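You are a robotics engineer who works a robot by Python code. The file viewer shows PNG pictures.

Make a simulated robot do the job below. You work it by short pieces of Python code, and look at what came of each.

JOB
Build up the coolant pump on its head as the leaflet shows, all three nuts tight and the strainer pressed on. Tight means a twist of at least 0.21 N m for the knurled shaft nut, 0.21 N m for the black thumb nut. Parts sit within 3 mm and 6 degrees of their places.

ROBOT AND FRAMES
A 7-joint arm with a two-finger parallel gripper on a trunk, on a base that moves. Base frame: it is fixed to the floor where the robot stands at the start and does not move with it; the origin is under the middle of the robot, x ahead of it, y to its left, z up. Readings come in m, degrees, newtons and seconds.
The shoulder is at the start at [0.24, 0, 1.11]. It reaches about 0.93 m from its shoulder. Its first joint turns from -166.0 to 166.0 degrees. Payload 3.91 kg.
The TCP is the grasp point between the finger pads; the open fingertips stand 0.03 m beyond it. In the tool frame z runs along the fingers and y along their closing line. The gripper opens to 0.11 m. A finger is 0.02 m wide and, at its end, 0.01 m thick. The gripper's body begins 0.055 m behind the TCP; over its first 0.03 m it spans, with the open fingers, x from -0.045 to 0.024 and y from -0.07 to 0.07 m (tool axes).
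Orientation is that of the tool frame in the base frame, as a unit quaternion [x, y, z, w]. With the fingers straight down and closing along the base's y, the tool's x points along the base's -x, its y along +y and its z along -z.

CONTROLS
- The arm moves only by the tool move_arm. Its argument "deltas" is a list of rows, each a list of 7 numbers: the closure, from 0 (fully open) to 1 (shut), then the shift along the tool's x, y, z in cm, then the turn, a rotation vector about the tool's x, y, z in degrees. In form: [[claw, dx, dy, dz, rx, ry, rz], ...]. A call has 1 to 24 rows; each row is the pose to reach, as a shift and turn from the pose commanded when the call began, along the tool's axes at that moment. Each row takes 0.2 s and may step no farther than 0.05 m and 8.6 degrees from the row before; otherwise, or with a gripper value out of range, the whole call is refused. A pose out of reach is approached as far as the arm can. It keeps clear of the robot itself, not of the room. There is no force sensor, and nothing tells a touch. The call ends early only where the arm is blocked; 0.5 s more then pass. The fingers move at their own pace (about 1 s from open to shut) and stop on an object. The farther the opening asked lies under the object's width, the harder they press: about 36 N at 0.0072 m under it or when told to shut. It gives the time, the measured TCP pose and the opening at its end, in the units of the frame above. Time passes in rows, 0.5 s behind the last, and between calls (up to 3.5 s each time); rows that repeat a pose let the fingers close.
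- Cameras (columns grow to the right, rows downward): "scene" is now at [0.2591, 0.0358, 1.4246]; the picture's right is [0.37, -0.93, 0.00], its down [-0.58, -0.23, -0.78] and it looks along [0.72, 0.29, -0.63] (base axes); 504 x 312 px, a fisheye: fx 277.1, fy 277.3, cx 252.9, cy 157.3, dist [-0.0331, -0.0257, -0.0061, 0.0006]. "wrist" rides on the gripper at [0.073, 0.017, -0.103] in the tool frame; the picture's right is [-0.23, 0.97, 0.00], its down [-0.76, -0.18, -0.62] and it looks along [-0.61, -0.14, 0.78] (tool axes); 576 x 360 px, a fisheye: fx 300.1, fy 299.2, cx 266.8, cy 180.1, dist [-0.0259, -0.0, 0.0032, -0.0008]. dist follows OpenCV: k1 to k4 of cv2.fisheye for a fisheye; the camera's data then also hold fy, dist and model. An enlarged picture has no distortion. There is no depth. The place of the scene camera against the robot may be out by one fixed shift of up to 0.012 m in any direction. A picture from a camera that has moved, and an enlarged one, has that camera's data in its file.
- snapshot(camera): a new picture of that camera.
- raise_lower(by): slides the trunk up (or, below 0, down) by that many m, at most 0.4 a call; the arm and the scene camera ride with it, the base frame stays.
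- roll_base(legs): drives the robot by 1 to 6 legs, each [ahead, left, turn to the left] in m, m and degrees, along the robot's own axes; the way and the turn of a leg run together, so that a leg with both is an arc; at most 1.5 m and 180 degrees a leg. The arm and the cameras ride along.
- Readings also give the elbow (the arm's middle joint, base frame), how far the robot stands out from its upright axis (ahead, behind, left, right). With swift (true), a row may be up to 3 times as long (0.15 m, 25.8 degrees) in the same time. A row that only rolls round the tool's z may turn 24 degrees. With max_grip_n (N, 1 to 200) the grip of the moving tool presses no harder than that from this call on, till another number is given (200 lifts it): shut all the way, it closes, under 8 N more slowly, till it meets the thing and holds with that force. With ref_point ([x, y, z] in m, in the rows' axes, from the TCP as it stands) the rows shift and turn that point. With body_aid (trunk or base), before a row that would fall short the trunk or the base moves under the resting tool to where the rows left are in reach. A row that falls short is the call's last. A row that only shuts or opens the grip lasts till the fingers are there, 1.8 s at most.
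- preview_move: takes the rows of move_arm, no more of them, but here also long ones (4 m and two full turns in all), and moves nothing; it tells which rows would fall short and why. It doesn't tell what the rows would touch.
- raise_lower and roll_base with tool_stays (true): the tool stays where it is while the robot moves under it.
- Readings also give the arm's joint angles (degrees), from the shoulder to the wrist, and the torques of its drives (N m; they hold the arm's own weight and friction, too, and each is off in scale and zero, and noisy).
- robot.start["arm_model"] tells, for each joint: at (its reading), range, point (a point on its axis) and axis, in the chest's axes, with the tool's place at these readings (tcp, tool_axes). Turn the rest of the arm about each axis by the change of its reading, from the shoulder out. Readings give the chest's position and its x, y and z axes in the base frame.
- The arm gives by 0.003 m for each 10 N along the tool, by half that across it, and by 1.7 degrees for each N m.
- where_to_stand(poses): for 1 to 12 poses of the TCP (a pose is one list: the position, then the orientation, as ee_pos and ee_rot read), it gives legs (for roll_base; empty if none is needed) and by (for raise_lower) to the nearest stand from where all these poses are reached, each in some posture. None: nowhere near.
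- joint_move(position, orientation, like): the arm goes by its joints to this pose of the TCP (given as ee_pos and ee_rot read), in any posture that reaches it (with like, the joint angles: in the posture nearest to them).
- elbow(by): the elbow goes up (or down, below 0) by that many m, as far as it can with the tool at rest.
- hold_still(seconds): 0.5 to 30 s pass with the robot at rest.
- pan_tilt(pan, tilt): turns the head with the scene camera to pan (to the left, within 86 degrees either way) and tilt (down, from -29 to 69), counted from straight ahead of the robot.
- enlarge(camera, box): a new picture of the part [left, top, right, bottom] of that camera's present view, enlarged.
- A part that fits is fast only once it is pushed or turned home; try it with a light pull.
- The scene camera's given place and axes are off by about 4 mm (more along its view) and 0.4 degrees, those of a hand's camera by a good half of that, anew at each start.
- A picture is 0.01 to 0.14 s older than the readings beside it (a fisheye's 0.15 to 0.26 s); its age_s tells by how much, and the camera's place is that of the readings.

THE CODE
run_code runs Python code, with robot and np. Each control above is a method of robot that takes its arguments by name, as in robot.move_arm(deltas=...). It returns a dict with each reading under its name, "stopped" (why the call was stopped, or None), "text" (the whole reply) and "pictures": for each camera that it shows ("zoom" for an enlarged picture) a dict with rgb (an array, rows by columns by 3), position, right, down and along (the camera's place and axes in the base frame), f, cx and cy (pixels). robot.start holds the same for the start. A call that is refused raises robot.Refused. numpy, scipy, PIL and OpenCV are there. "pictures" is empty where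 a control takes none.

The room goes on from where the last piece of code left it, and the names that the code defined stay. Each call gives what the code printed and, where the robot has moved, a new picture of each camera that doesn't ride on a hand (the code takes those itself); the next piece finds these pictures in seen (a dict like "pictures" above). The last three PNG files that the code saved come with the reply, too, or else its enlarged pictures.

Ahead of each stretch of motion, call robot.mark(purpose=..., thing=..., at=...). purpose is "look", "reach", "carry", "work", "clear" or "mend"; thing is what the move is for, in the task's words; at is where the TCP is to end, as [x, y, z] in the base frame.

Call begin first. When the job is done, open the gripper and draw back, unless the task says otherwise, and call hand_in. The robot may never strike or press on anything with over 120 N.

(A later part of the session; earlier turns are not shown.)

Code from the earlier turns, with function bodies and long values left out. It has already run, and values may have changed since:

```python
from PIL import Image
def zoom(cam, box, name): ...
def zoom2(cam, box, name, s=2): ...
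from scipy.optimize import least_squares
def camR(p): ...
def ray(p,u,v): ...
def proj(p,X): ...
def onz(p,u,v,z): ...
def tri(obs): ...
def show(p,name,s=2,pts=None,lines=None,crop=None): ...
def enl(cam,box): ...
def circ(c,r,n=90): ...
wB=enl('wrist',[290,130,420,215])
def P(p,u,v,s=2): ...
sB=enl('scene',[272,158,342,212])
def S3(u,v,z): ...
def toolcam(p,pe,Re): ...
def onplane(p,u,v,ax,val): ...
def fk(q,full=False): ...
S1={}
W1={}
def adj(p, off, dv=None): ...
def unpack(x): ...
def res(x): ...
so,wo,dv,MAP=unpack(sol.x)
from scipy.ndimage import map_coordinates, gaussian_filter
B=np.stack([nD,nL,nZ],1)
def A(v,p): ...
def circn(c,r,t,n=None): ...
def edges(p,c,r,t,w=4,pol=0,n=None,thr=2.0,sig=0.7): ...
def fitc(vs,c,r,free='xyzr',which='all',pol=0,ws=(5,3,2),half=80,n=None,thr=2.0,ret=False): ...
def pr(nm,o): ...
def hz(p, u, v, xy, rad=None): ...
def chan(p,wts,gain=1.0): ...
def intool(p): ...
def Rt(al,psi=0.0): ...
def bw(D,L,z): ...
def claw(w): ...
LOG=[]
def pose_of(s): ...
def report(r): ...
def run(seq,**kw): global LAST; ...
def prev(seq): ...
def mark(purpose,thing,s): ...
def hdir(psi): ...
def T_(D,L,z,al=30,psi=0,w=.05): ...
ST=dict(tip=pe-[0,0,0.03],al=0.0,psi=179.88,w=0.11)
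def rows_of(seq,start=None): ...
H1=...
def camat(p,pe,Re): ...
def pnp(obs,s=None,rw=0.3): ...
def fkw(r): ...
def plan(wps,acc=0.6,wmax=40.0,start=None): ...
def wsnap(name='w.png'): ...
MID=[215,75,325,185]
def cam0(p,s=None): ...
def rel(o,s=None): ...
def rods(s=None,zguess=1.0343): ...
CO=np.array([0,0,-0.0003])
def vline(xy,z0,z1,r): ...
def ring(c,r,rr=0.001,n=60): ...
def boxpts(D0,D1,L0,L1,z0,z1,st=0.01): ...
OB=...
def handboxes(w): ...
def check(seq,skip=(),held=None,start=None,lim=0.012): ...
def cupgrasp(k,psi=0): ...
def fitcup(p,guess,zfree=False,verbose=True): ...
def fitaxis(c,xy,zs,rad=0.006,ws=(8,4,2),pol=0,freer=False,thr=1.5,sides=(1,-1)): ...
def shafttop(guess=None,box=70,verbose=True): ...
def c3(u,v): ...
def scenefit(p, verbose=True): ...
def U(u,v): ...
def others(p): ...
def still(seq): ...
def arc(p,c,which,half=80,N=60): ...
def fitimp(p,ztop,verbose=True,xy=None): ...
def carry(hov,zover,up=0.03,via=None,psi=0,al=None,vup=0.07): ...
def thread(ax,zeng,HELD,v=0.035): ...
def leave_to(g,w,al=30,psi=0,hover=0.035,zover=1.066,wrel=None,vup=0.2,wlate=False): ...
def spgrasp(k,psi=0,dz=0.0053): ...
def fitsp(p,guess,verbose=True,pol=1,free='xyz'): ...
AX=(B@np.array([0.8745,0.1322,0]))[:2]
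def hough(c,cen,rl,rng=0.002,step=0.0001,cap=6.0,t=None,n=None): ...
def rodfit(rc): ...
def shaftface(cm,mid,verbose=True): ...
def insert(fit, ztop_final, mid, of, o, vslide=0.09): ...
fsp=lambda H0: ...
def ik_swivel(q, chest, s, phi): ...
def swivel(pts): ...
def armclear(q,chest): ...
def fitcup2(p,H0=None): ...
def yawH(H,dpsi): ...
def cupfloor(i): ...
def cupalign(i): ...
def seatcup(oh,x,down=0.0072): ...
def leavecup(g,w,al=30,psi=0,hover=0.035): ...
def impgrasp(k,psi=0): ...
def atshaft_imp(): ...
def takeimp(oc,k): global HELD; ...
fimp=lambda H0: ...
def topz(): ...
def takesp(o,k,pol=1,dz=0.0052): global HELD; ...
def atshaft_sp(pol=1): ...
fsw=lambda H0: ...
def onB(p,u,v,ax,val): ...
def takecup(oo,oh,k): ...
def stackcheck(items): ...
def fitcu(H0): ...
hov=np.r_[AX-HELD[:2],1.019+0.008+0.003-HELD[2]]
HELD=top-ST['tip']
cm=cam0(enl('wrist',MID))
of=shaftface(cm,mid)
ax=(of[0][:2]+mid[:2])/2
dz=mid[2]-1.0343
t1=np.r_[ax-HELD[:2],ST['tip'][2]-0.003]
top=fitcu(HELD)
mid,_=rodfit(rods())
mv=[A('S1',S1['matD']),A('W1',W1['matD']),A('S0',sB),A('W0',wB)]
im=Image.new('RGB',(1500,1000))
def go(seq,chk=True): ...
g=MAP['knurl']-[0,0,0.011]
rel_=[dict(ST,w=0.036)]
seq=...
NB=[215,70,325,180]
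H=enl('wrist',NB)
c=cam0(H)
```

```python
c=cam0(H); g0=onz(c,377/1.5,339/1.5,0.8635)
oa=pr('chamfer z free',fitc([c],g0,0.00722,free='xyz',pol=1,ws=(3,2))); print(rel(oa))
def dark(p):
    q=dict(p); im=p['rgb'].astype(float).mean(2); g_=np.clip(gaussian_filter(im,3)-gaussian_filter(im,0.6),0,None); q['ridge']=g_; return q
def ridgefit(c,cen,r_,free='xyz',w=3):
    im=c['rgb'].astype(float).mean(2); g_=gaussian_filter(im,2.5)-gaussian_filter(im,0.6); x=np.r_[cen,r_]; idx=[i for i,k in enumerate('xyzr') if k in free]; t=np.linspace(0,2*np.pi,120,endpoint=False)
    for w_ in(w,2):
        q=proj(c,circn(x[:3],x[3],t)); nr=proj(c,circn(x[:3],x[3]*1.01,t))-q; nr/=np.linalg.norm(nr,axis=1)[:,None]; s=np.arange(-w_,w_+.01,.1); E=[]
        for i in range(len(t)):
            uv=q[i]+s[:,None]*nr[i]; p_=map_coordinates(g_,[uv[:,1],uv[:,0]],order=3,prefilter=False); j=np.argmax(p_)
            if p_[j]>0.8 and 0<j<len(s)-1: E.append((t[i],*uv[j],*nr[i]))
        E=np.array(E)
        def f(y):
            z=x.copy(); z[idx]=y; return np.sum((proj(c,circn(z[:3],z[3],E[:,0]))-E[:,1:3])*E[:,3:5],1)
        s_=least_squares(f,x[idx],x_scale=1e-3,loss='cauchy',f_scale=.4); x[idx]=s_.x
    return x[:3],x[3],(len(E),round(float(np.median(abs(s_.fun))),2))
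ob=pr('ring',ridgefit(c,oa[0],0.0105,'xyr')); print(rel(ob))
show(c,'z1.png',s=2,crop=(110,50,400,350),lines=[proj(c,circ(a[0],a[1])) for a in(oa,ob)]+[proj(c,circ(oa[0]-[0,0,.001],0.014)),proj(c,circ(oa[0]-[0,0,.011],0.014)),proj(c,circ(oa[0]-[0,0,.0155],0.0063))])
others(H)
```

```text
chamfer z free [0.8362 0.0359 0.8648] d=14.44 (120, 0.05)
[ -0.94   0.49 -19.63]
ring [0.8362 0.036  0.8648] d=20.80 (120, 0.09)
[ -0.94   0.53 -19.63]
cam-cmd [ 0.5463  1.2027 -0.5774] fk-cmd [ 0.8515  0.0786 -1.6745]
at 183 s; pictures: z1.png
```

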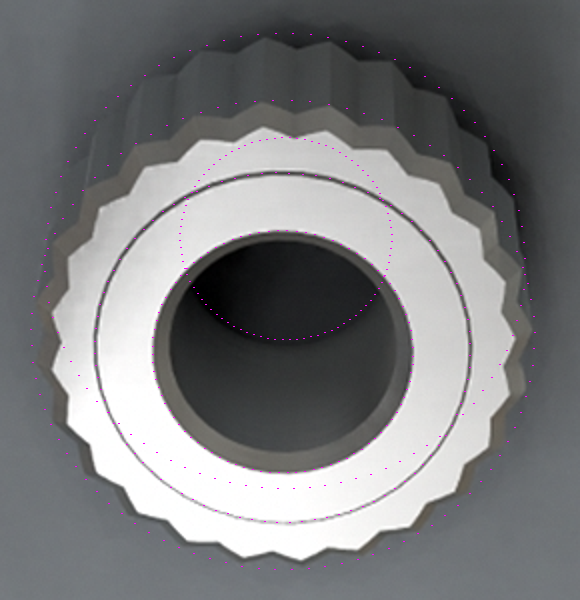

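```python
gt=np.r_[oa[0][:2],0.8535]
seq=plan([dict(tip=gt+[0,0,0.012],v=0.1,r=0.005),dict(tip=gt,v=0.04)],acc=0.3); seq+=[dict(seq[-1],w=0.0)]
r=run(seq,max_grip_n=20); del OB['knurl']
def fitnut(H0,rc_=0.00722,rr_=0.0104,name='z1.png',rng=0.002):
    c=cam0(enl('wrist',[215,90,325,200]))
    g0,sc=hough(c,ST['tip']+H0,[(rc_,0)],rng=rng)
    oa=fitc([c],g0,rc_,free='xyz',pol=0,ws=(2,2))
    try: ob=ridgefit(c,oa[0],rr_,'xyz')
    except Exception: ob=(oa[0],rr_,(0,0))
    print('nut: chamfer',rel(oa),oa[2],'ring',rel(ob),ob[2])
    if name: show(c,name,s=1.3,lines=[proj(c,circ(a[0],a[1])) for a in(oa,ob)])
    return c,oa,ob
c,oa,ob=fitnut(np.array([0,0,0.011]))
```

```text
t 184.9 stop None | meas-cmd DLz mm [-0.5 -0.5 -0.2] rot [ 0.18  0.15 -0.07] open 27.2 tip [ 0.8003 -0.2453  0.8535]
   q [98.0, 87.8, -90.9, 91.1, -92.0, 89.3, -106.9] tau [-0.16, 18.64, 10.44, -0.23, -0.11, -0.01, 0.13] elbow [ 0.4458 -0.17    1.0968] chest z 1.109
   TEXT ["joints allow a turn about the tool's z of: [280.0, -60.0]"]
nut: chamfer [-0.1   0.57 10.7 ] (120, 0.13) ring [-0.09  0.61 10.67] (120, 0.2)
at 185 s; pictures: scene, z1.png
```

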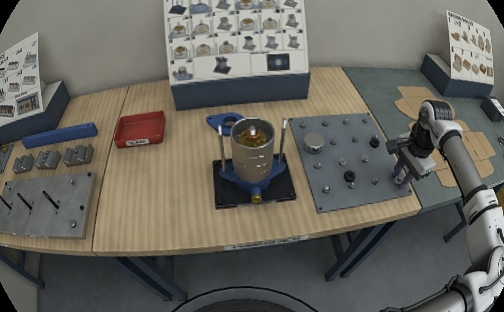

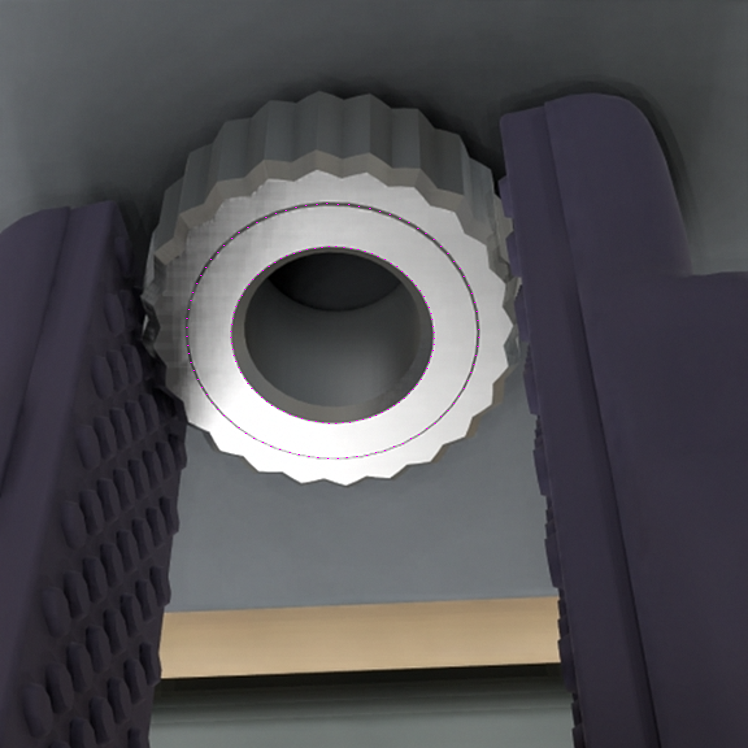

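```python
c,oa,ob=fitnut(np.array([0,0,0.0095]),0.00729,0.0105,None)
HN=yawH((oa[0]+ob[0])/2-ST['tip'],200-ST['psi'])
hov=np.r_[AX-HN[:2],1.019+0.005+0.016-HN[2]]
t=ST['tip']
seq=still(still(plan([dict(tip=t+[0,0,0.04],v=0.1,r=0.02),dict(tip=bw(0.83,-0.12,1.06),psi=140,r=0.08),dict(tip=np.r_[hov[:2],1.066],psi=200,r=0.02),dict(tip=hov,v=0.06)],acc=0.5)))
check(seq,held=(0.0136,0.014,-0.007,0.01),lim=0.025)
mark('carry','knurled shaft nut',dict(seq[-1],tip=hov-[0,0,0.018])); r=go(seq)
c,oa,ob=fitnut(HN,0.00729,0.0105); mid,_=rodfit(rods()); print('nut',B.T@oa[0])
show(wsnap(None),'w.png',s=1.5); show(enl('scene',[222,100,282,160]),'z2.png',s=1.5)
```

```text
nut: chamfer [-0.15 -0.12  9.53] (120, 0.13) ring [-0.15 -0.08  9.5 ] (120, 0.2)
clear(mm,row): {'rodR/part': (21.3, 14), 'shaft/part': (1.5, 18), 'shaft/tip': (13.5, 18)}
20 every row is in reach
t 189.0 stop None | meas-cmd DLz mm [ 0.3 -1.1  0.6] rot [0.23 0.12 0.12] open 27.1 tip [0.8744 0.1323 1.0305]
   q [68.4, 102.7, -73.4, 115.4, -71.0, 98.9, -149.8] tau [0.09, 13.68, 9.67, -2.88, -0.08, 0.08, 0.14] elbow [ 0.6223 -0.1208  1.1983] chest z 1.1088
   TEXT ["joints allow a turn about the tool's z of: [110.0, -20.0]"]
nut: chamfer [ 0.03 -0.13  9.73] (119, 0.16) ring [ 0.19 -0.1   9.38] (88, 0.15)
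rods: mid [0.8743 0.1316 1.0348] yaw -0.01 [(102, 0.22), (104, 0.35)]
nut [0.8744 0.1322 1.0402]
at 189 s; pictures: scene, z1.png, w.png, z2.png
```

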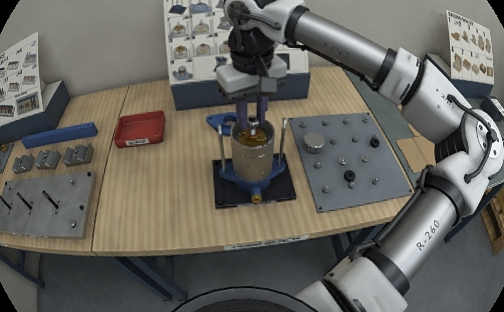

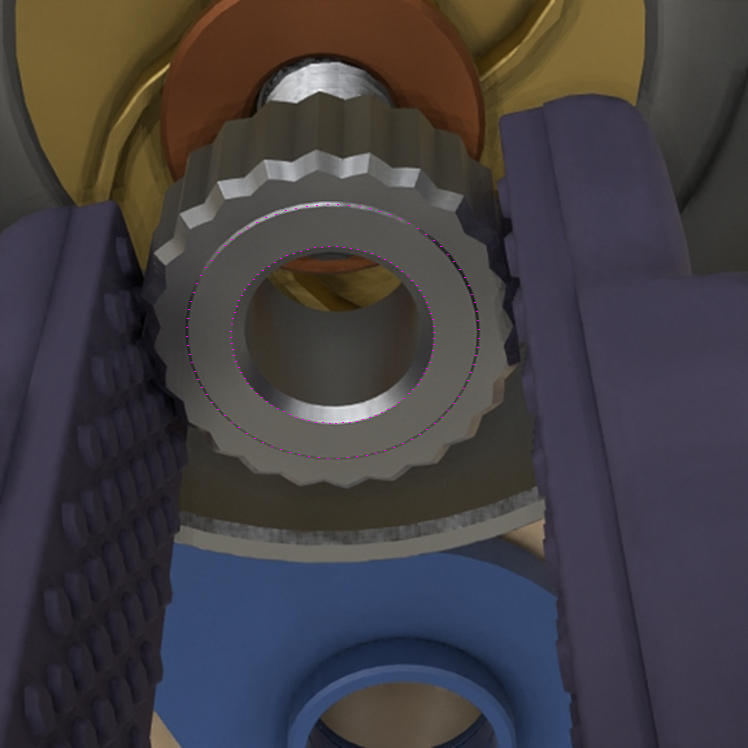

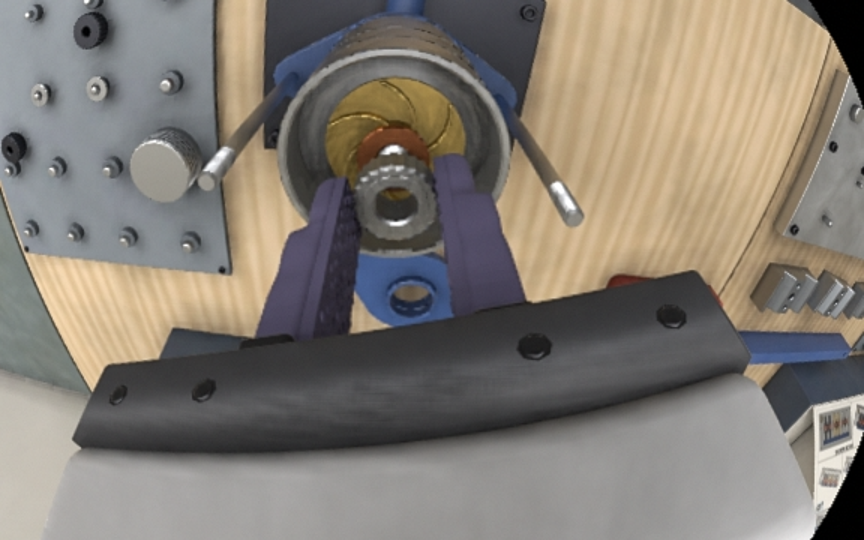

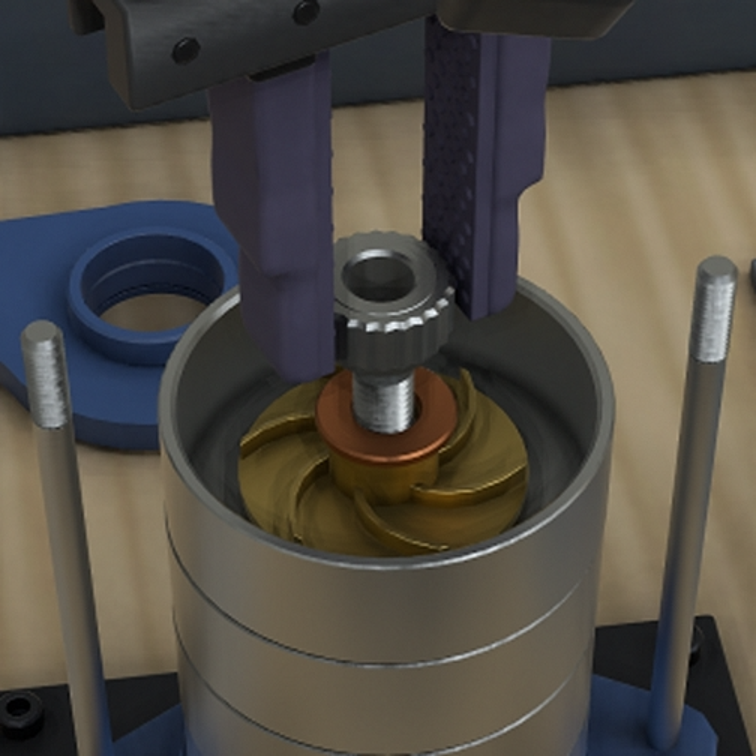

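```python
for dz_ in (0,-0.012):
    rows=[[1,0,0,-dz_*100,0,0,0]]+[[1,0,0,-dz_*100,0,0,a] for a in range(20,321,20)]
    print(robot.preview_move(deltas=rows)['text'])
```

```text
every row is in reach
every row is in reach
at 189 s; pictures: scene
```

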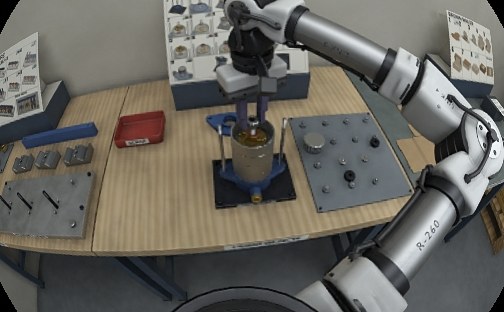

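```python
HN=(oa[0]+ob[0])/2-ST['tip']
t1=np.r_[mid[:2]-HN[:2],ST['tip'][2]-0.002]; ztop0=ST['tip'][2]
r=run(still(still(plan([dict(tip=t1,v=0.02,r=0.001),dict(tip=np.r_[t1[:2],ztop0-0.0095],v=0.015)],acc=0.2))))
def nutstate(name='z1.png'):
    c,oa,ob=fitnut(np.r_[0,0,HN[2]],0.00729,0.0105,name); mid,_=rodfit(rods())
    n_=oa[0]; print('nut top in map %.4f'%(n_[2]-(mid[2]-1.0343)),'off axis',(B.T@(n_-mid)*1e3)[:2].round(2),'hand high by %.1f'%(-(mid[2]-1.0343)*1e3)); return n_,mid
n_,mid=nutstate(); show(enl('scene',[222,100,282,160]),'z2.png',s=1.2)
```

```text
t 190.3 stop None | meas-cmd DLz mm [0.6 0.2 0.8] rot [0.23 0.12 0.12] open 27.1 tip [0.8741 0.1317 1.021 ]
   q [68.5, 102.0, -74.3, 116.1, -72.0, 98.3, -149.6] tau [0.33, 13.2, 9.7, -2.83, -0.08, -0.02, 0.15] elbow [ 0.6225 -0.1187  1.1913] chest z 1.1088
   TEXT ["joints allow a turn about the tool's z of: [120.0, -20.0]"]
nut: chamfer [ 0.05 -0.12  9.7 ] (120, 0.18) ring [ 0.19 -0.1   9.39] (88, 0.13)
rods: mid [0.8739 0.1315 1.0349] yaw 0.02 [(103, 0.29), (108, 0.47)]
nut top in map 1.0300 off axis [0.33 0.17] hand high by -0.6
at 190 s; pictures: scene, z1.png, z2.png
```

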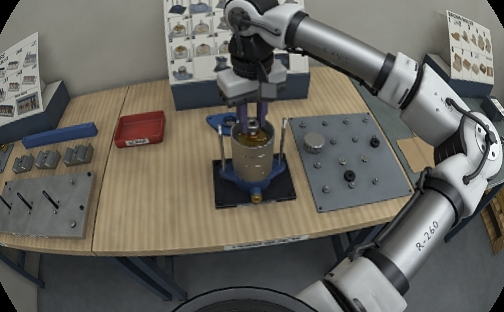

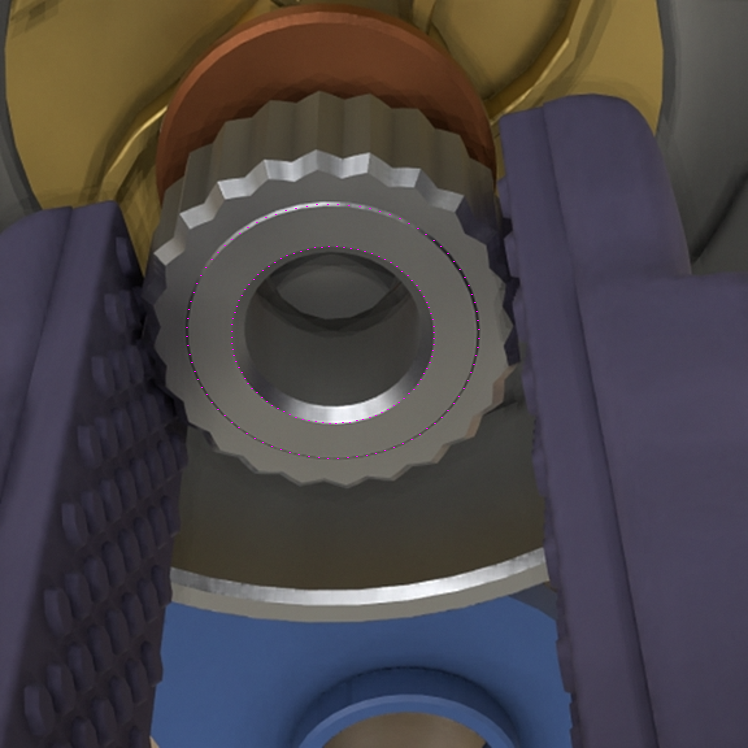

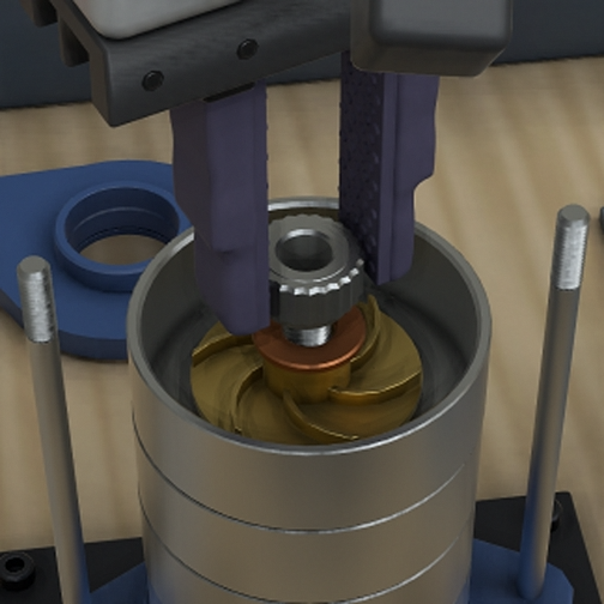

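```python
mark('work','knurled shaft nut',dict(ST,tip=ST['tip']-[0,0,0.008]))
t1=ST['tip']-np.r_[(n_-mid)[:2],0]
r=run(still(still(plan([dict(tip=t1-[0,0,0.006],v=0.012)],acc=0.2))))
n_,mid=nutstate(); show(enl('scene',[222,100,282,160]),'z2.png',s=1.2)
```

```text
t 191.4 stop None | meas-cmd DLz mm [1.5 0.2 0.9] rot [ 0.23 -0.23  0.12] open 27.1 tip [0.8738 0.1316 1.015 ]
   q [68.7, 101.6, -74.7, 116.6, -72.6, 97.9, -149.5] tau [0.92, 13.6, 8.29, -1.74, 0.18, 0.71, 0.1] elbow [ 0.6218 -0.1216  1.1895] chest z 1.1089
   TEXT ["joints allow a turn about the tool's z of: [130.0, -20.0]"]
nut: chamfer [ 0.11 -0.07  9.38] (118, 0.07) ring [ 0.12 -0.08  9.26] (89, 0.07)
rods: mid [0.8739 0.1314 1.0337] yaw 0.02 [(102, 0.27), (112, 0.23)]
nut top in map 1.0249 off axis [-0.    0.08] hand high by 0.6
at 191 s; pictures: scene, z1.png, z2.png
```

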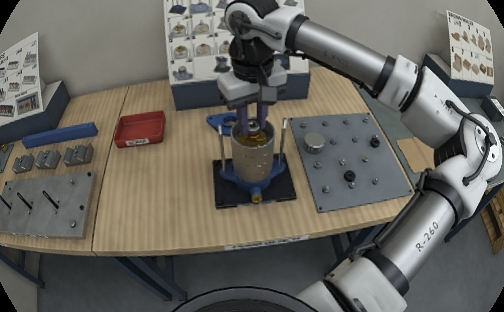

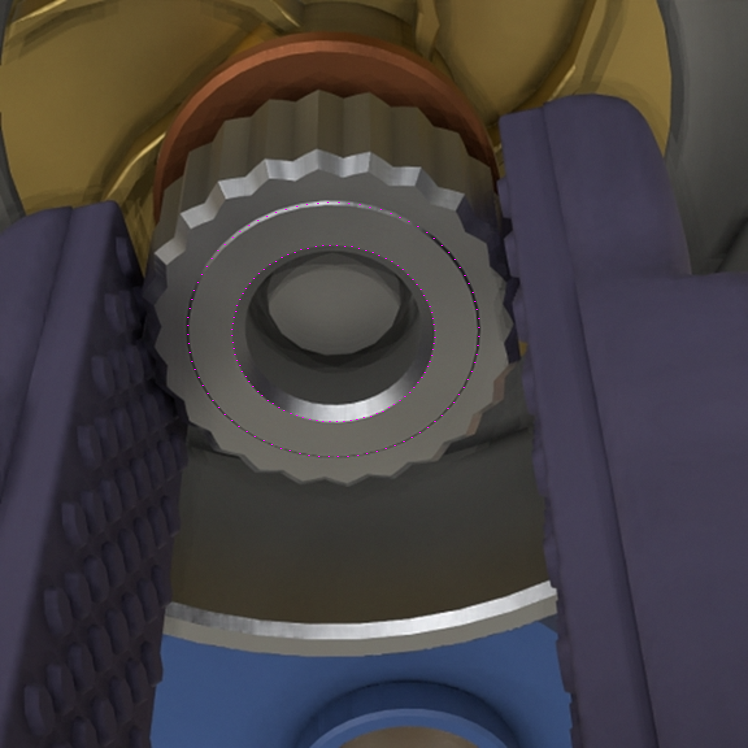

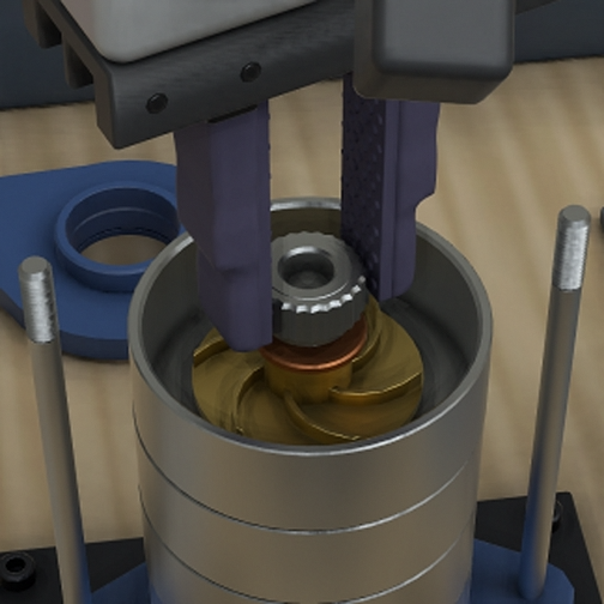

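```python
def twist(dpsi,dz=0.0,w=None,dxy=(0,0),vmax=22.0,ramp=(8,16)):
    # a roll about the upright tool axis with soft ends
    a=abs(dpsi); steps=[]
    rp=[x for x in ramp]
    while 2*sum(rp)>a and rp: rp=rp[:-1]
    n=int(np.ceil((a-2*sum(rp))/vmax-1e-9)); steps=list(rp)+([(a-2*sum(rp))/n]*n if n else [])+list(rp[::-1])
    f=np.cumsum(steps)/a
    return [dict(ST,psi=ST['psi']+dpsi*x,tip=ST['tip']+np.r_[dxy[0],dxy[1],dz]*x,w=ST['w'] if w is None else w) for x in f]
seq=still(twist(-315,-0.0013)); print(len(seq))
r=run(seq)
def nutstate2(name='z1.png'):
    c,oa,ob=fitnut(np.r_[0,0,HN[2]],0.00729,0.0105,name)
    best=None
    for dz_ in np.arange(-0.010,-0.001,0.0005):
        pass
    return c,oa,ob
c,oa,ob=nutstate2(); show(wsnap(None),'w.png',s=1.5); show(enl('scene',[222,100,282,160]),'z2.png',s=1.2)
```

```text
18
t 195.2 stop None | meas-cmd DLz mm [1.2 0.1 1.9] rot [ 0.09 -0.21 -0.09] open 27.1 tip [0.8738 0.1316 1.0137]
   q [71.2, 113.2, -81.5, 116.8, -65.7, 86.6, 161.5] tau [1.4, 12.51, 7.47, -3.15, -0.18, 0.35, 0.19] elbow [ 0.602  -0.1054  1.2567] chest z 1.1089
   TEXT ["joints allow a turn about the tool's z of: [10.0, -340.0]"]
nut: chamfer [0.2  0.1  9.61] (93, 0.09) ring [0.21 0.11 9.48] (86, 0.08)
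at 195 s; pictures: scene, z1.png, w.png, z2.png
```

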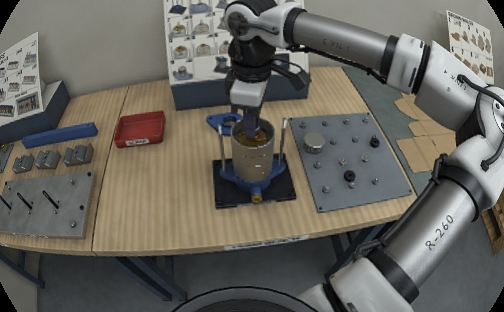

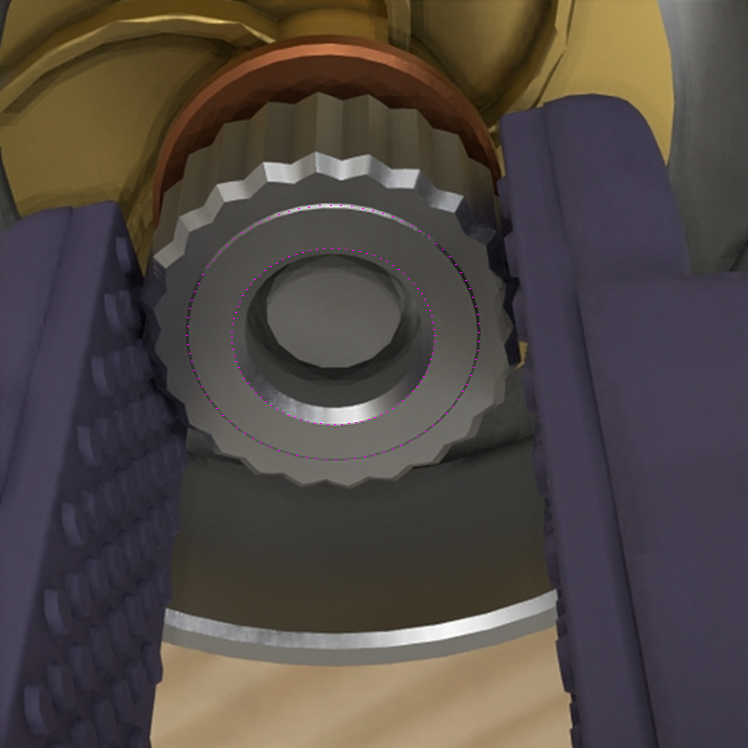

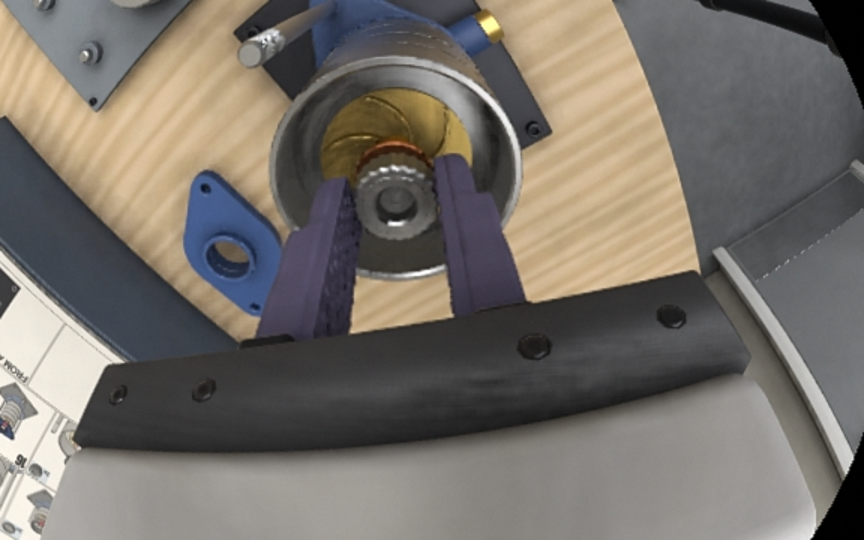

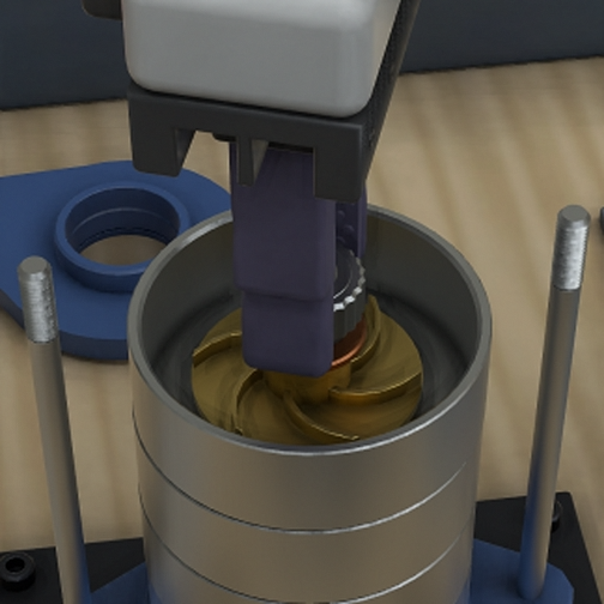

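```python
def depth(c,oa,rf=0.0049,zs=np.arange(-0.010,0.002,0.0001),half=75):
    im=gaussian_filter(c['rgb'].astype(float).mean(2),0.8); t=arc(c,oa[0],'far',half,40); sc=[]
    for z in zs:
        a=proj(c,circn(oa[0]+[0,0,z],rf-0.00012,t)); b=proj(c,circn(oa[0]+[0,0,z],rf+0.00012,t))
        sc.append(abs(np.mean(map_coordinates(im,[a[:,1],a[:,0]],order=1)-map_coordinates(im,[b[:,1],b[:,0]],order=1))))
    j=int(np.argmax(sc)); print('rod end under nut top by %.1f mm'%(-zs[j]*1e3),round(sc[j],1)); return zs[j]
depth(c,oa)
def regrip(dpsi=315,wopen=0.035,dz=0.0,dxy=(0,0)):
    seq=[dict(ST,w=wopen)]; st=dict(ST); ST['w']=wopen; tw=twist(dpsi,dz,dxy=dxy,vmax=23.5,ramp=(12,)); ST.update(st)
    seq+=tw; seq+=[dict(seq[-1],w=0.0)]; return seq
seq=regrip(dz=0.0008); print(len(seq)); r=run(seq,max_grip_n=20)
n_,mid=nutstate(); c,oa,ob=nutstate2(None); depth(c,oa)
```

```text
rod end under nut top by 4.1 mm 43.5
17
t 200.3 stop None | meas-cmd DLz mm [-0.4  0.9 -1.1] rot [0.11 0.   0.12] open 26.3 tip [0.8738 0.1316 1.0145]
   q [68.3, 99.8, -74.0, 116.8, -73.7, 99.4, -149.0] tau [0.45, 13.16, 9.27, -2.89, -0.09, -0.05, 0.11] elbow [ 0.6245 -0.1223  1.1805] chest z 1.1089
   TEXT ["joints allow a turn about the tool's z of: [140.0, -20.0]"]
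nut: chamfer [ 0.72  0.18 10.08] (119, 0.08) ring [0.74 0.17 9.94] (90, 0.13)
rods: mid [0.8746 0.1317 1.0353] yaw 0.09 [(100, 0.4), (91, 0.49)]
nut top in map 1.0235 off axis [-0.03  0.08] hand high by -1.0
nut: chamfer [ 0.72  0.18 10.08] (119, 0.09) ring [0.74 0.17 9.94] (90, 0.13)
rod end under nut top by 4.1 mm 38.0
at 200 s; pictures: scene, z1.png
```

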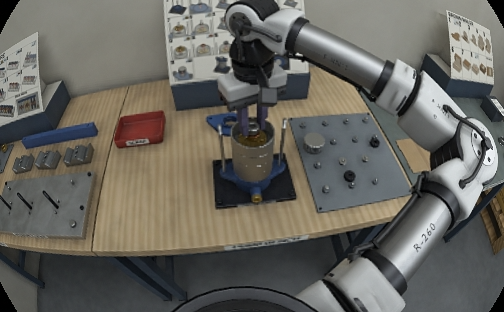

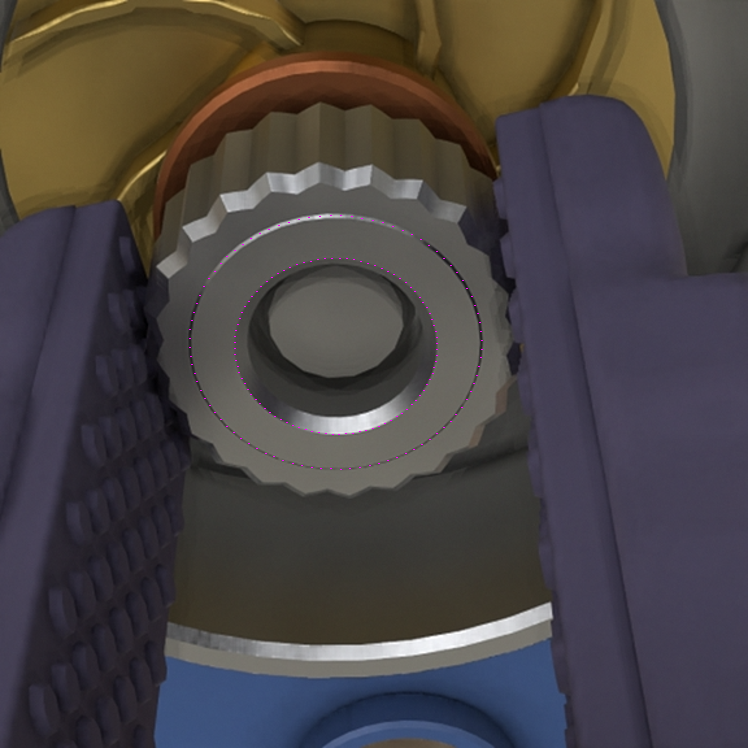

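```python
def screw(dpsi,dz,H,vmax=22.0,ramp=(8,16)):
    seq=twist(dpsi,dz,vmax=vmax,ramp=ramp)
    for s in seq: s['tip']=s['tip']+np.r_[(H-yawH(H,s['psi']-ST['psi']))[:2],0]
    return seq
H=oa[0]-ST['tip']; psiH=ST['psi']
r=run(still(screw(-230,-0.0009,H)))
c,oa,ob=nutstate2(); depth(c,oa)
```

```text
t 203.3 stop None | meas-cmd DLz mm [-0.1  0.9 -0.6] rot [-0.01  0.26  0.17] open 26.4 tip [0.8751 0.1313 1.0136]
   q [70.2, 109.2, -79.4, 116.4, -68.0, 90.8, 77.9] tau [0.36, 14.01, 9.74, -3.84, -0.76, -0.57, 0.19] elbow [ 0.6084 -0.1149  1.231 ] chest z 1.107
   TEXT ["joints allow a turn about the tool's z of: [70.0, -250.0]"]
nut: chamfer [-0.67  0.51  9.94] (120, 0.09) ring [-0.65  0.49  9.88] (120, 0.1)
rod end under nut top by 3.0 mm 115.4
at 203 s; pictures: scene, z1.png
```

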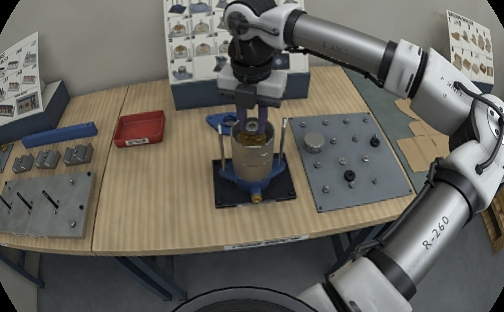

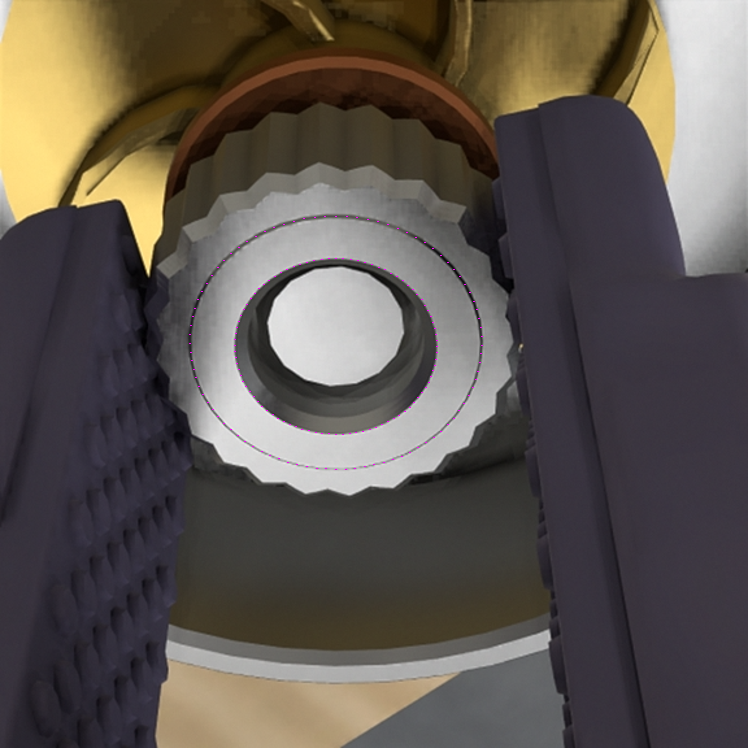

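```python
H=oa[0]-ST['tip']
r=run(still(screw(-85,-0.0002,H,vmax=9,ramp=(5,))))
c,oa,ob=nutstate2(); depth(c,oa)
```

```text
t 205.8 stop None | meas-cmd DLz mm [ 0.6  0.8 -0.8] rot [ 0.26 -0.02 -0.18] open 26.4 tip [0.874  0.1311 1.0134]
   q [70.9, 110.8, -80.3, 116.7, -67.0, 88.8, 162.4] tau [1.48, 13.94, 8.52, -4.04, -0.53, 0.43, 0.17] elbow [ 0.6014 -0.113   1.2393] chest z 1.1075
   TEXT ["joints allow a turn about the tool's z of: [10.0, -340.0]"]
nut: chamfer [0.46 0.73 9.94] (93, 0.12) ring [0.44 0.69 9.89] (88, 0.09)
rod end under nut top by 2.6 mm 50.8
at 206 s; pictures: scene, z1.png
```

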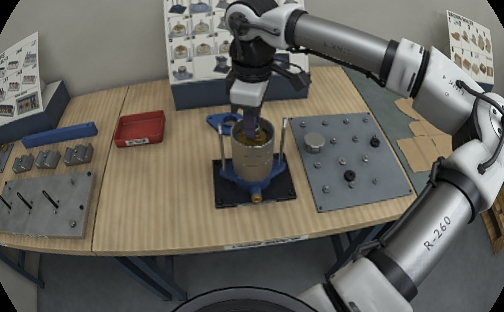

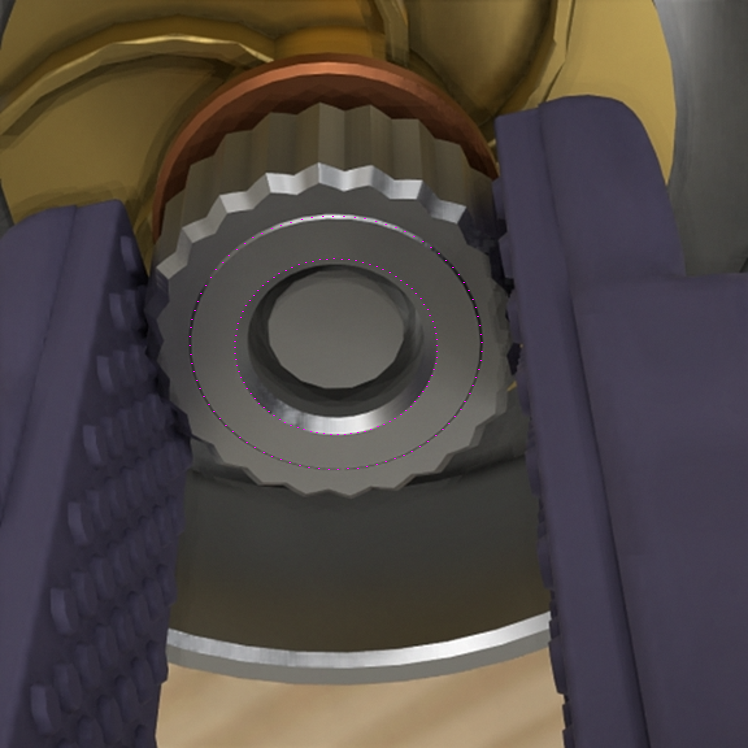

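```python
H=oa[0]-ST['tip']; axis=ST['tip']+H
seq=regrip(200,dxy=(0.7*H)[:2],dz=-0.0003); r=run(seq,max_grip_n=20)
c,oa,ob=nutstate2('z2.png'); H=oa[0]-ST['tip']
r=run(still(screw(-100,-0.0003,H,vmax=11,ramp=(6,))))
c,oa,ob=nutstate2(); depth(c,oa)
```

```text
t 209.7 stop None | meas-cmd DLz mm [ 0.3  0.7 -0.5] rot [ 0.    0.   -0.12] open 27.2 tip [0.8743 0.1316 1.0131]
   q [68.3, 100.4, -74.7, 116.9, -73.8, 98.8, -33.8] tau [-0.22, 13.38, 9.65, -2.92, -0.16, 0.05, 0.1] elbow [ 0.627  -0.1204  1.1824] chest z 1.1098
   TEXT ["joints allow a turn about the tool's z of: [140.0, -140.0]"]
nut: chamfer [-0.21 -0.67  9.84] (120, 0.06) ring [-0.2  -0.65  9.79] (120, 0.08)
t 212.1 stop None | meas-cmd DLz mm [-0.8  0.3 -1.7] rot [ 0.21  0.29 -0.14] open 27.2 tip [0.8748 0.1306 1.0128]
   q [70.7, 110.5, -80.3, 116.6, -67.1, 89.1, 62.4] tau [1.49, 14.23, 9.3, -5.35, -0.97, 0.08, 0.22] elbow [ 0.6062 -0.1116  1.238 ] chest z 1.1084
   TEXT ["joints allow a turn about the tool's z of: [60.0, -240.0]"]
nut: chamfer [-0.69  0.36  9.78] (120, 0.06) ring [-0.67  0.35  9.72] (120, 0.09)
rod end under nut top by 2.1 mm 104.4
at 212 s; pictures: scene, z2.png, z1.png
```

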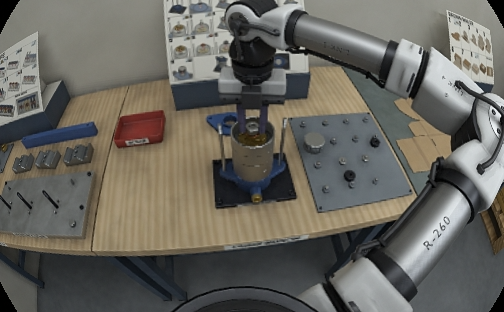

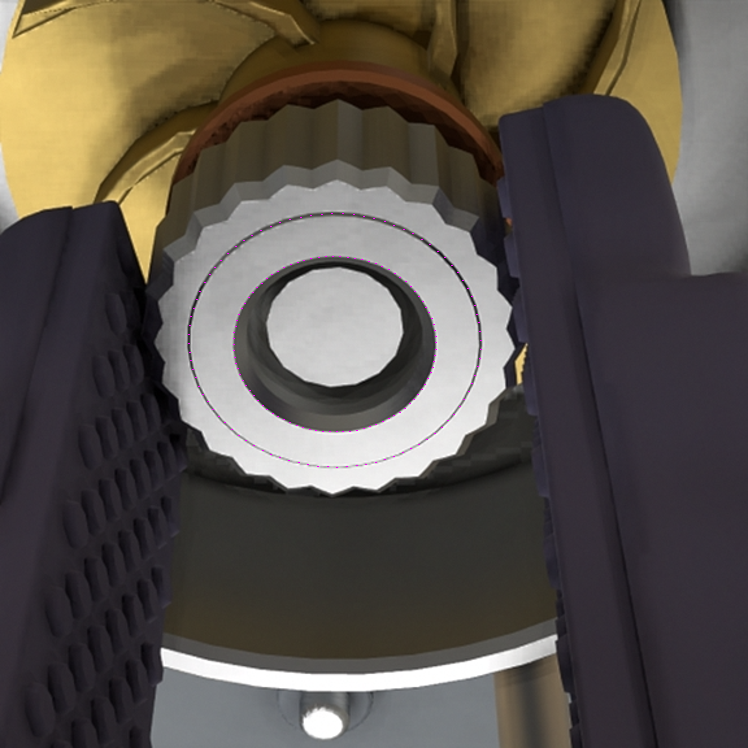

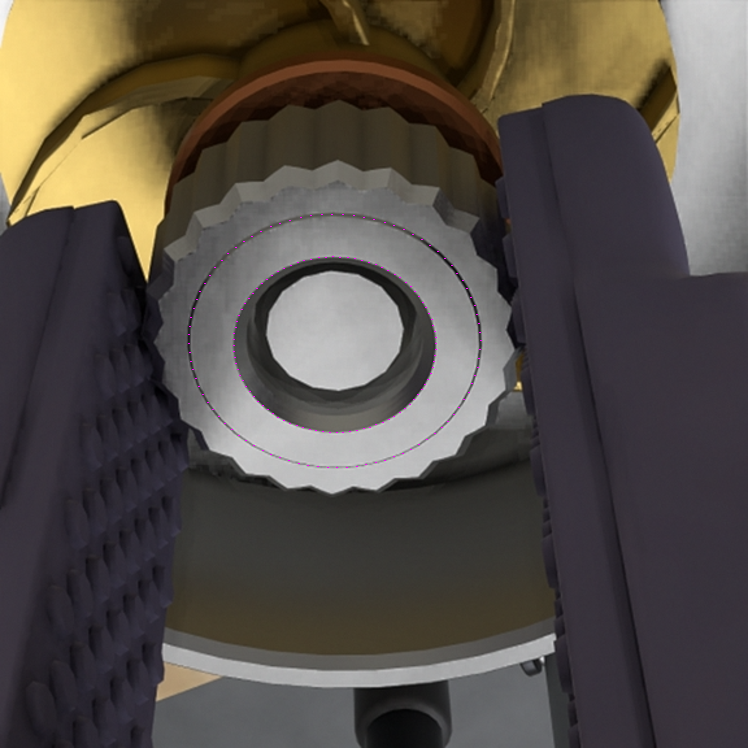

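```python
print(list(OB.keys())); print({k:(B.T@v).round(4) for k,v in MAP.items()}); print(CO, HN, AX)
for s,r in LOG[-8:]:
    print(round(s['psi'],1), s['w'], {k:r[k] for k in r if 'torq' in k or 'open' in k})
c,oa,ob=nutstate2()
```

```text
['shaft', 'rodL', 'rodR', 'headring', 'thA', 'thB', 'strainer', 'w1', 'w2', 'pegA', 'pegB', 'pegC', 'pegD', 'stack', 'stand', 'board', 'tray']
{'blk1': array([ 0.8454, -0.199 ,  0.8579]), 'blk2': array([ 0.8056, -0.1618,  0.8583]), 'blk3': array([ 0.9639, -0.1786,  0.8665]), 'boss': array([1.0768, 0.1685, 0.8593]), 'brass': array([0.803 , 0.1318, 0.8645]), 'cu': array([ 0.8892, -0.0386,  0.8612]), 'cupB': array([0.8684, 0.301 , 0.8685]), 'hL': array([1.1052, 0.2255, 0.851 ]), 'hR': array([1.0471, 0.1113, 0.851 ]), 'imp1': array([ 1.0392, -0.0388,  0.8704]), 'imp2': array([ 1.039 , -0.1089,  0.8704]), 'imp3': array([ 1.039 , -0.1787,  0.8705]), 'imp4': array([ 1.0398, -0.2492,  0.8703]), 'knurl': array([ 0.8012, -0.2458,  0.8625]), 'mBL': array([ 1.071 , -0.0118,  0.8499]), 'mFR': array([ 0.7666, -0.2754,  0.8499]), 'pegA': array([ 0.8142, -0.1084,  0.8607]), 'pegB': array([ 0.8139, -0.1785,  0.8609]), 'pegC': array([ 0.9632, -0.2485,  0.8616]), 'pegD': array([ 0.964 , -0.1086,  0.861 ]), 'rodL': array([0.8738, 0.1957, 1.0343]), 'rodR': array([0.8738, 0.0679, 1.0343]), 'sBL': array([0.9328, 0.2144, 0.8552]), 'sBR': array([0.9326, 0.0483, 0.8553]), 'sFL': array([0.8167, 0.2145, 0.8552]), 'sFR': array([0.8164, 0.0484, 0.855 ]), 'shaft': array([0.8742, 0.1317, 1.0188]), 'strainer': array([ 0.9553, -0.0454,  0.8752]), 'thA': array([ 0.8388, -0.1093,  0.8628]), 'thB': array([ 0.9384, -0.2323,  0.8628]), 'w1': array([ 0.8891, -0.1087,  0.8605]), 'w2': array([ 0.8891, -0.1788,  0.8604]), 'white': array([ 0.8507, -0.2489,  0.8583]), 'cupA':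 array([0.804 , 0.4562, 0.8685]), 'cupC': array([1.2575, 0.442 , 0.8683]), 'cupD': array([ 1.168 , -0.2125,  0.8693])}
[ 0.      0.     -0.0003] [ 0.0001 -0.0001  0.0096] [0.7802 0.4165]
200.0 0.0 {'opening': 0.0271, 'joint torques': [0.33, 13.2, 9.7, -2.83, -0.08, -0.02, 0.15]}
200.0 0.0 {'opening': 0.0271, 'joint torques': [0.92, 13.6, 8.29, -1.74, 0.18, 0.71, 0.1]}
-115.0 0.0 {'opening': 0.0271, 'joint torques': [1.4, 12.51, 7.47, -3.15, -0.18, 0.35, 0.19]}
200.0 0.0 {'opening': 0.0263, 'joint torques': [0.45, 13.16, 9.27, -2.89, -0.09, -0.05, 0.11]}
-30.0 0.0 {'opening': 0.0264, 'joint torques': [0.36, 14.01, 9.74, -3.84, -0.76, -0.57, 0.19]}
-115.0 0.0 {'opening': 0.0264, 'joint torques': [1.48, 13.94, 8.52, -4.04, -0.53, 0.43, 0.17]}
85.0 0.0 {'opening': 0.0272, 'joint torques': [-0.22, 13.38, 9.65, -2.92, -0.16, 0.05, 0.1]}
-15.0 0.0 {'opening': 0.0272, 'joint torques': [1.49, 14.23, 9.3, -5.35, -0.97, 0.08, 0.22]}
nut: chamfer [-0.69  0.36  9.78] (120, 0.06) ring [-0.67  0.35  9.71] (120, 0.1)
at 212 s; pictures: z1.png
```

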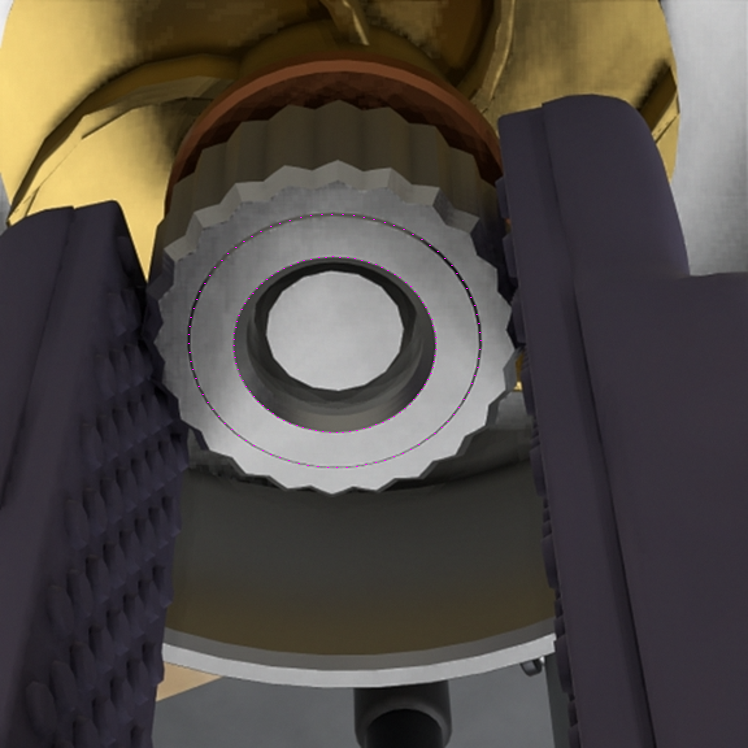

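```python
c_before=c
H=oa[0]-ST['tip']
seq=still(screw(-80,-0.0002,H,vmax=10,ramp=(6,)))
mark('work','knurled shaft nut',seq[-1])
r=run(seq)
print(r['text'])
c,oa,ob=nutstate2(); depth(c,oa)
```

```text
t 214.2 stop None | meas-cmd DLz mm [-0.2  0.4 -1.7] rot [ 0.25  0.03 -0.03] open 27.2 tip [0.8738 0.1302 1.0126]
   q [70.9, 110.4, -80.3, 116.8, -67.3, 88.8, 142.4] tau [1.8, 14.24, 9.65, -3.94, -0.38, 0.38, 0.15] elbow [ 0.6091 -0.113   1.2369] chest z 1.1087
   TEXT ["joints allow a turn about the tool's z of: [30.0, -320.0]"]
clock: 214.2
ee_pos: [0.7799, 0.4148, 1.0409]
ee_rot: [0.79, -0.612, -0.002, -0.001]
opening: 0.0272
joint angles: [70.9, 110.4, -80.3, 116.8, -67.3, 88.8, 142.4]
joint torques: [1.8, 14.24, 9.65, -3.94, -0.38, 0.38, 0.15]
elbow: [0.6119, 0.0968, 1.2369]
joints allow a turn about the tool's z of: [30.0, -320.0]
trunk travel left (down, up): [-0.623, 0.06]
robot x, y, heading: [0.1465, 0.2568, 19.4]
stands out: [0.708, 0.34, 0.34, 0.381]
chest position: [0.2787, 0.305, 1.1087]
chest axes: [[0.9434, 0.3318, -0.0002], [-0.3318, 0.9434, -0.0003], [0.0001, 0.0003, 1.0]]
head pan, tilt: [-8.0, 50.1]
nut: chamfer [0.21 0.87 9.69] (109, 0.08) ring [0.2  0.84 9.6 ] (87, 0.06)
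rod end under nut top by 1.7 mm 54.2
at 214 s; pictures: scene, z1.png
```

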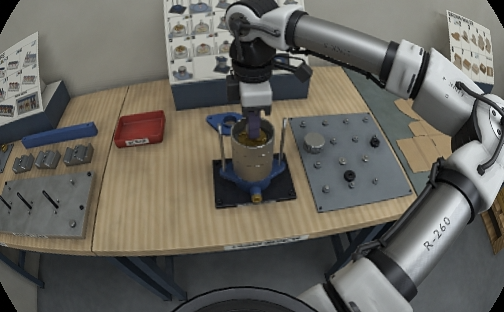

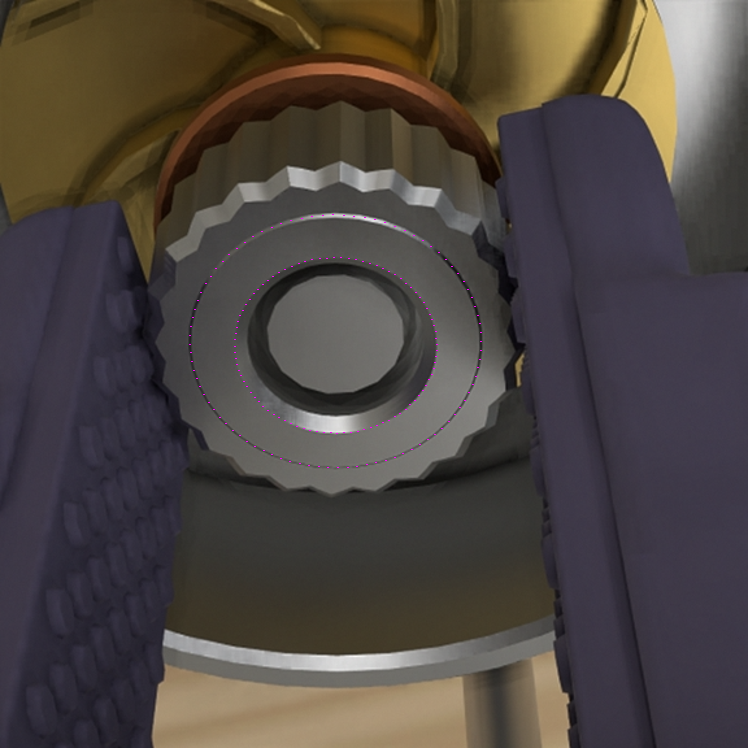

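```python
c2=cam0(enl('wrist',[215,70,325,180]))
for z in np.arange(0.999,1.009,0.001):
    try:
        o=fitc([c2],np.r_[oa[0][:2],z],0.0145,free='r',which='far',half=40,pol=0,ws=(4,2))
        print(round(z,4),round(o[1]*1e3,2),o[2])
    except Exception as e: print(z,e)
print(oa[0])
show(c2,'z1.png',s=1.3)
```

```text
0.999 14.37 (7, 0.75)
1.0 14.58 (7, 0.75)
1.001 14.34 (8, 0.33)
1.002 14.49 (7, 0.18)
1.003 14.68 (10, 0.39)
1.004 14.56 (13, 0.51)
1.005 14.52 (27, 0.56)
1.006 14.13 (17, 0.54)
1.007 14.64 (24, 0.66)
1.008 14.56 (18, 0.62)
[0.7801 0.4154 1.0223]
at 214 s; pictures: z1.png
```

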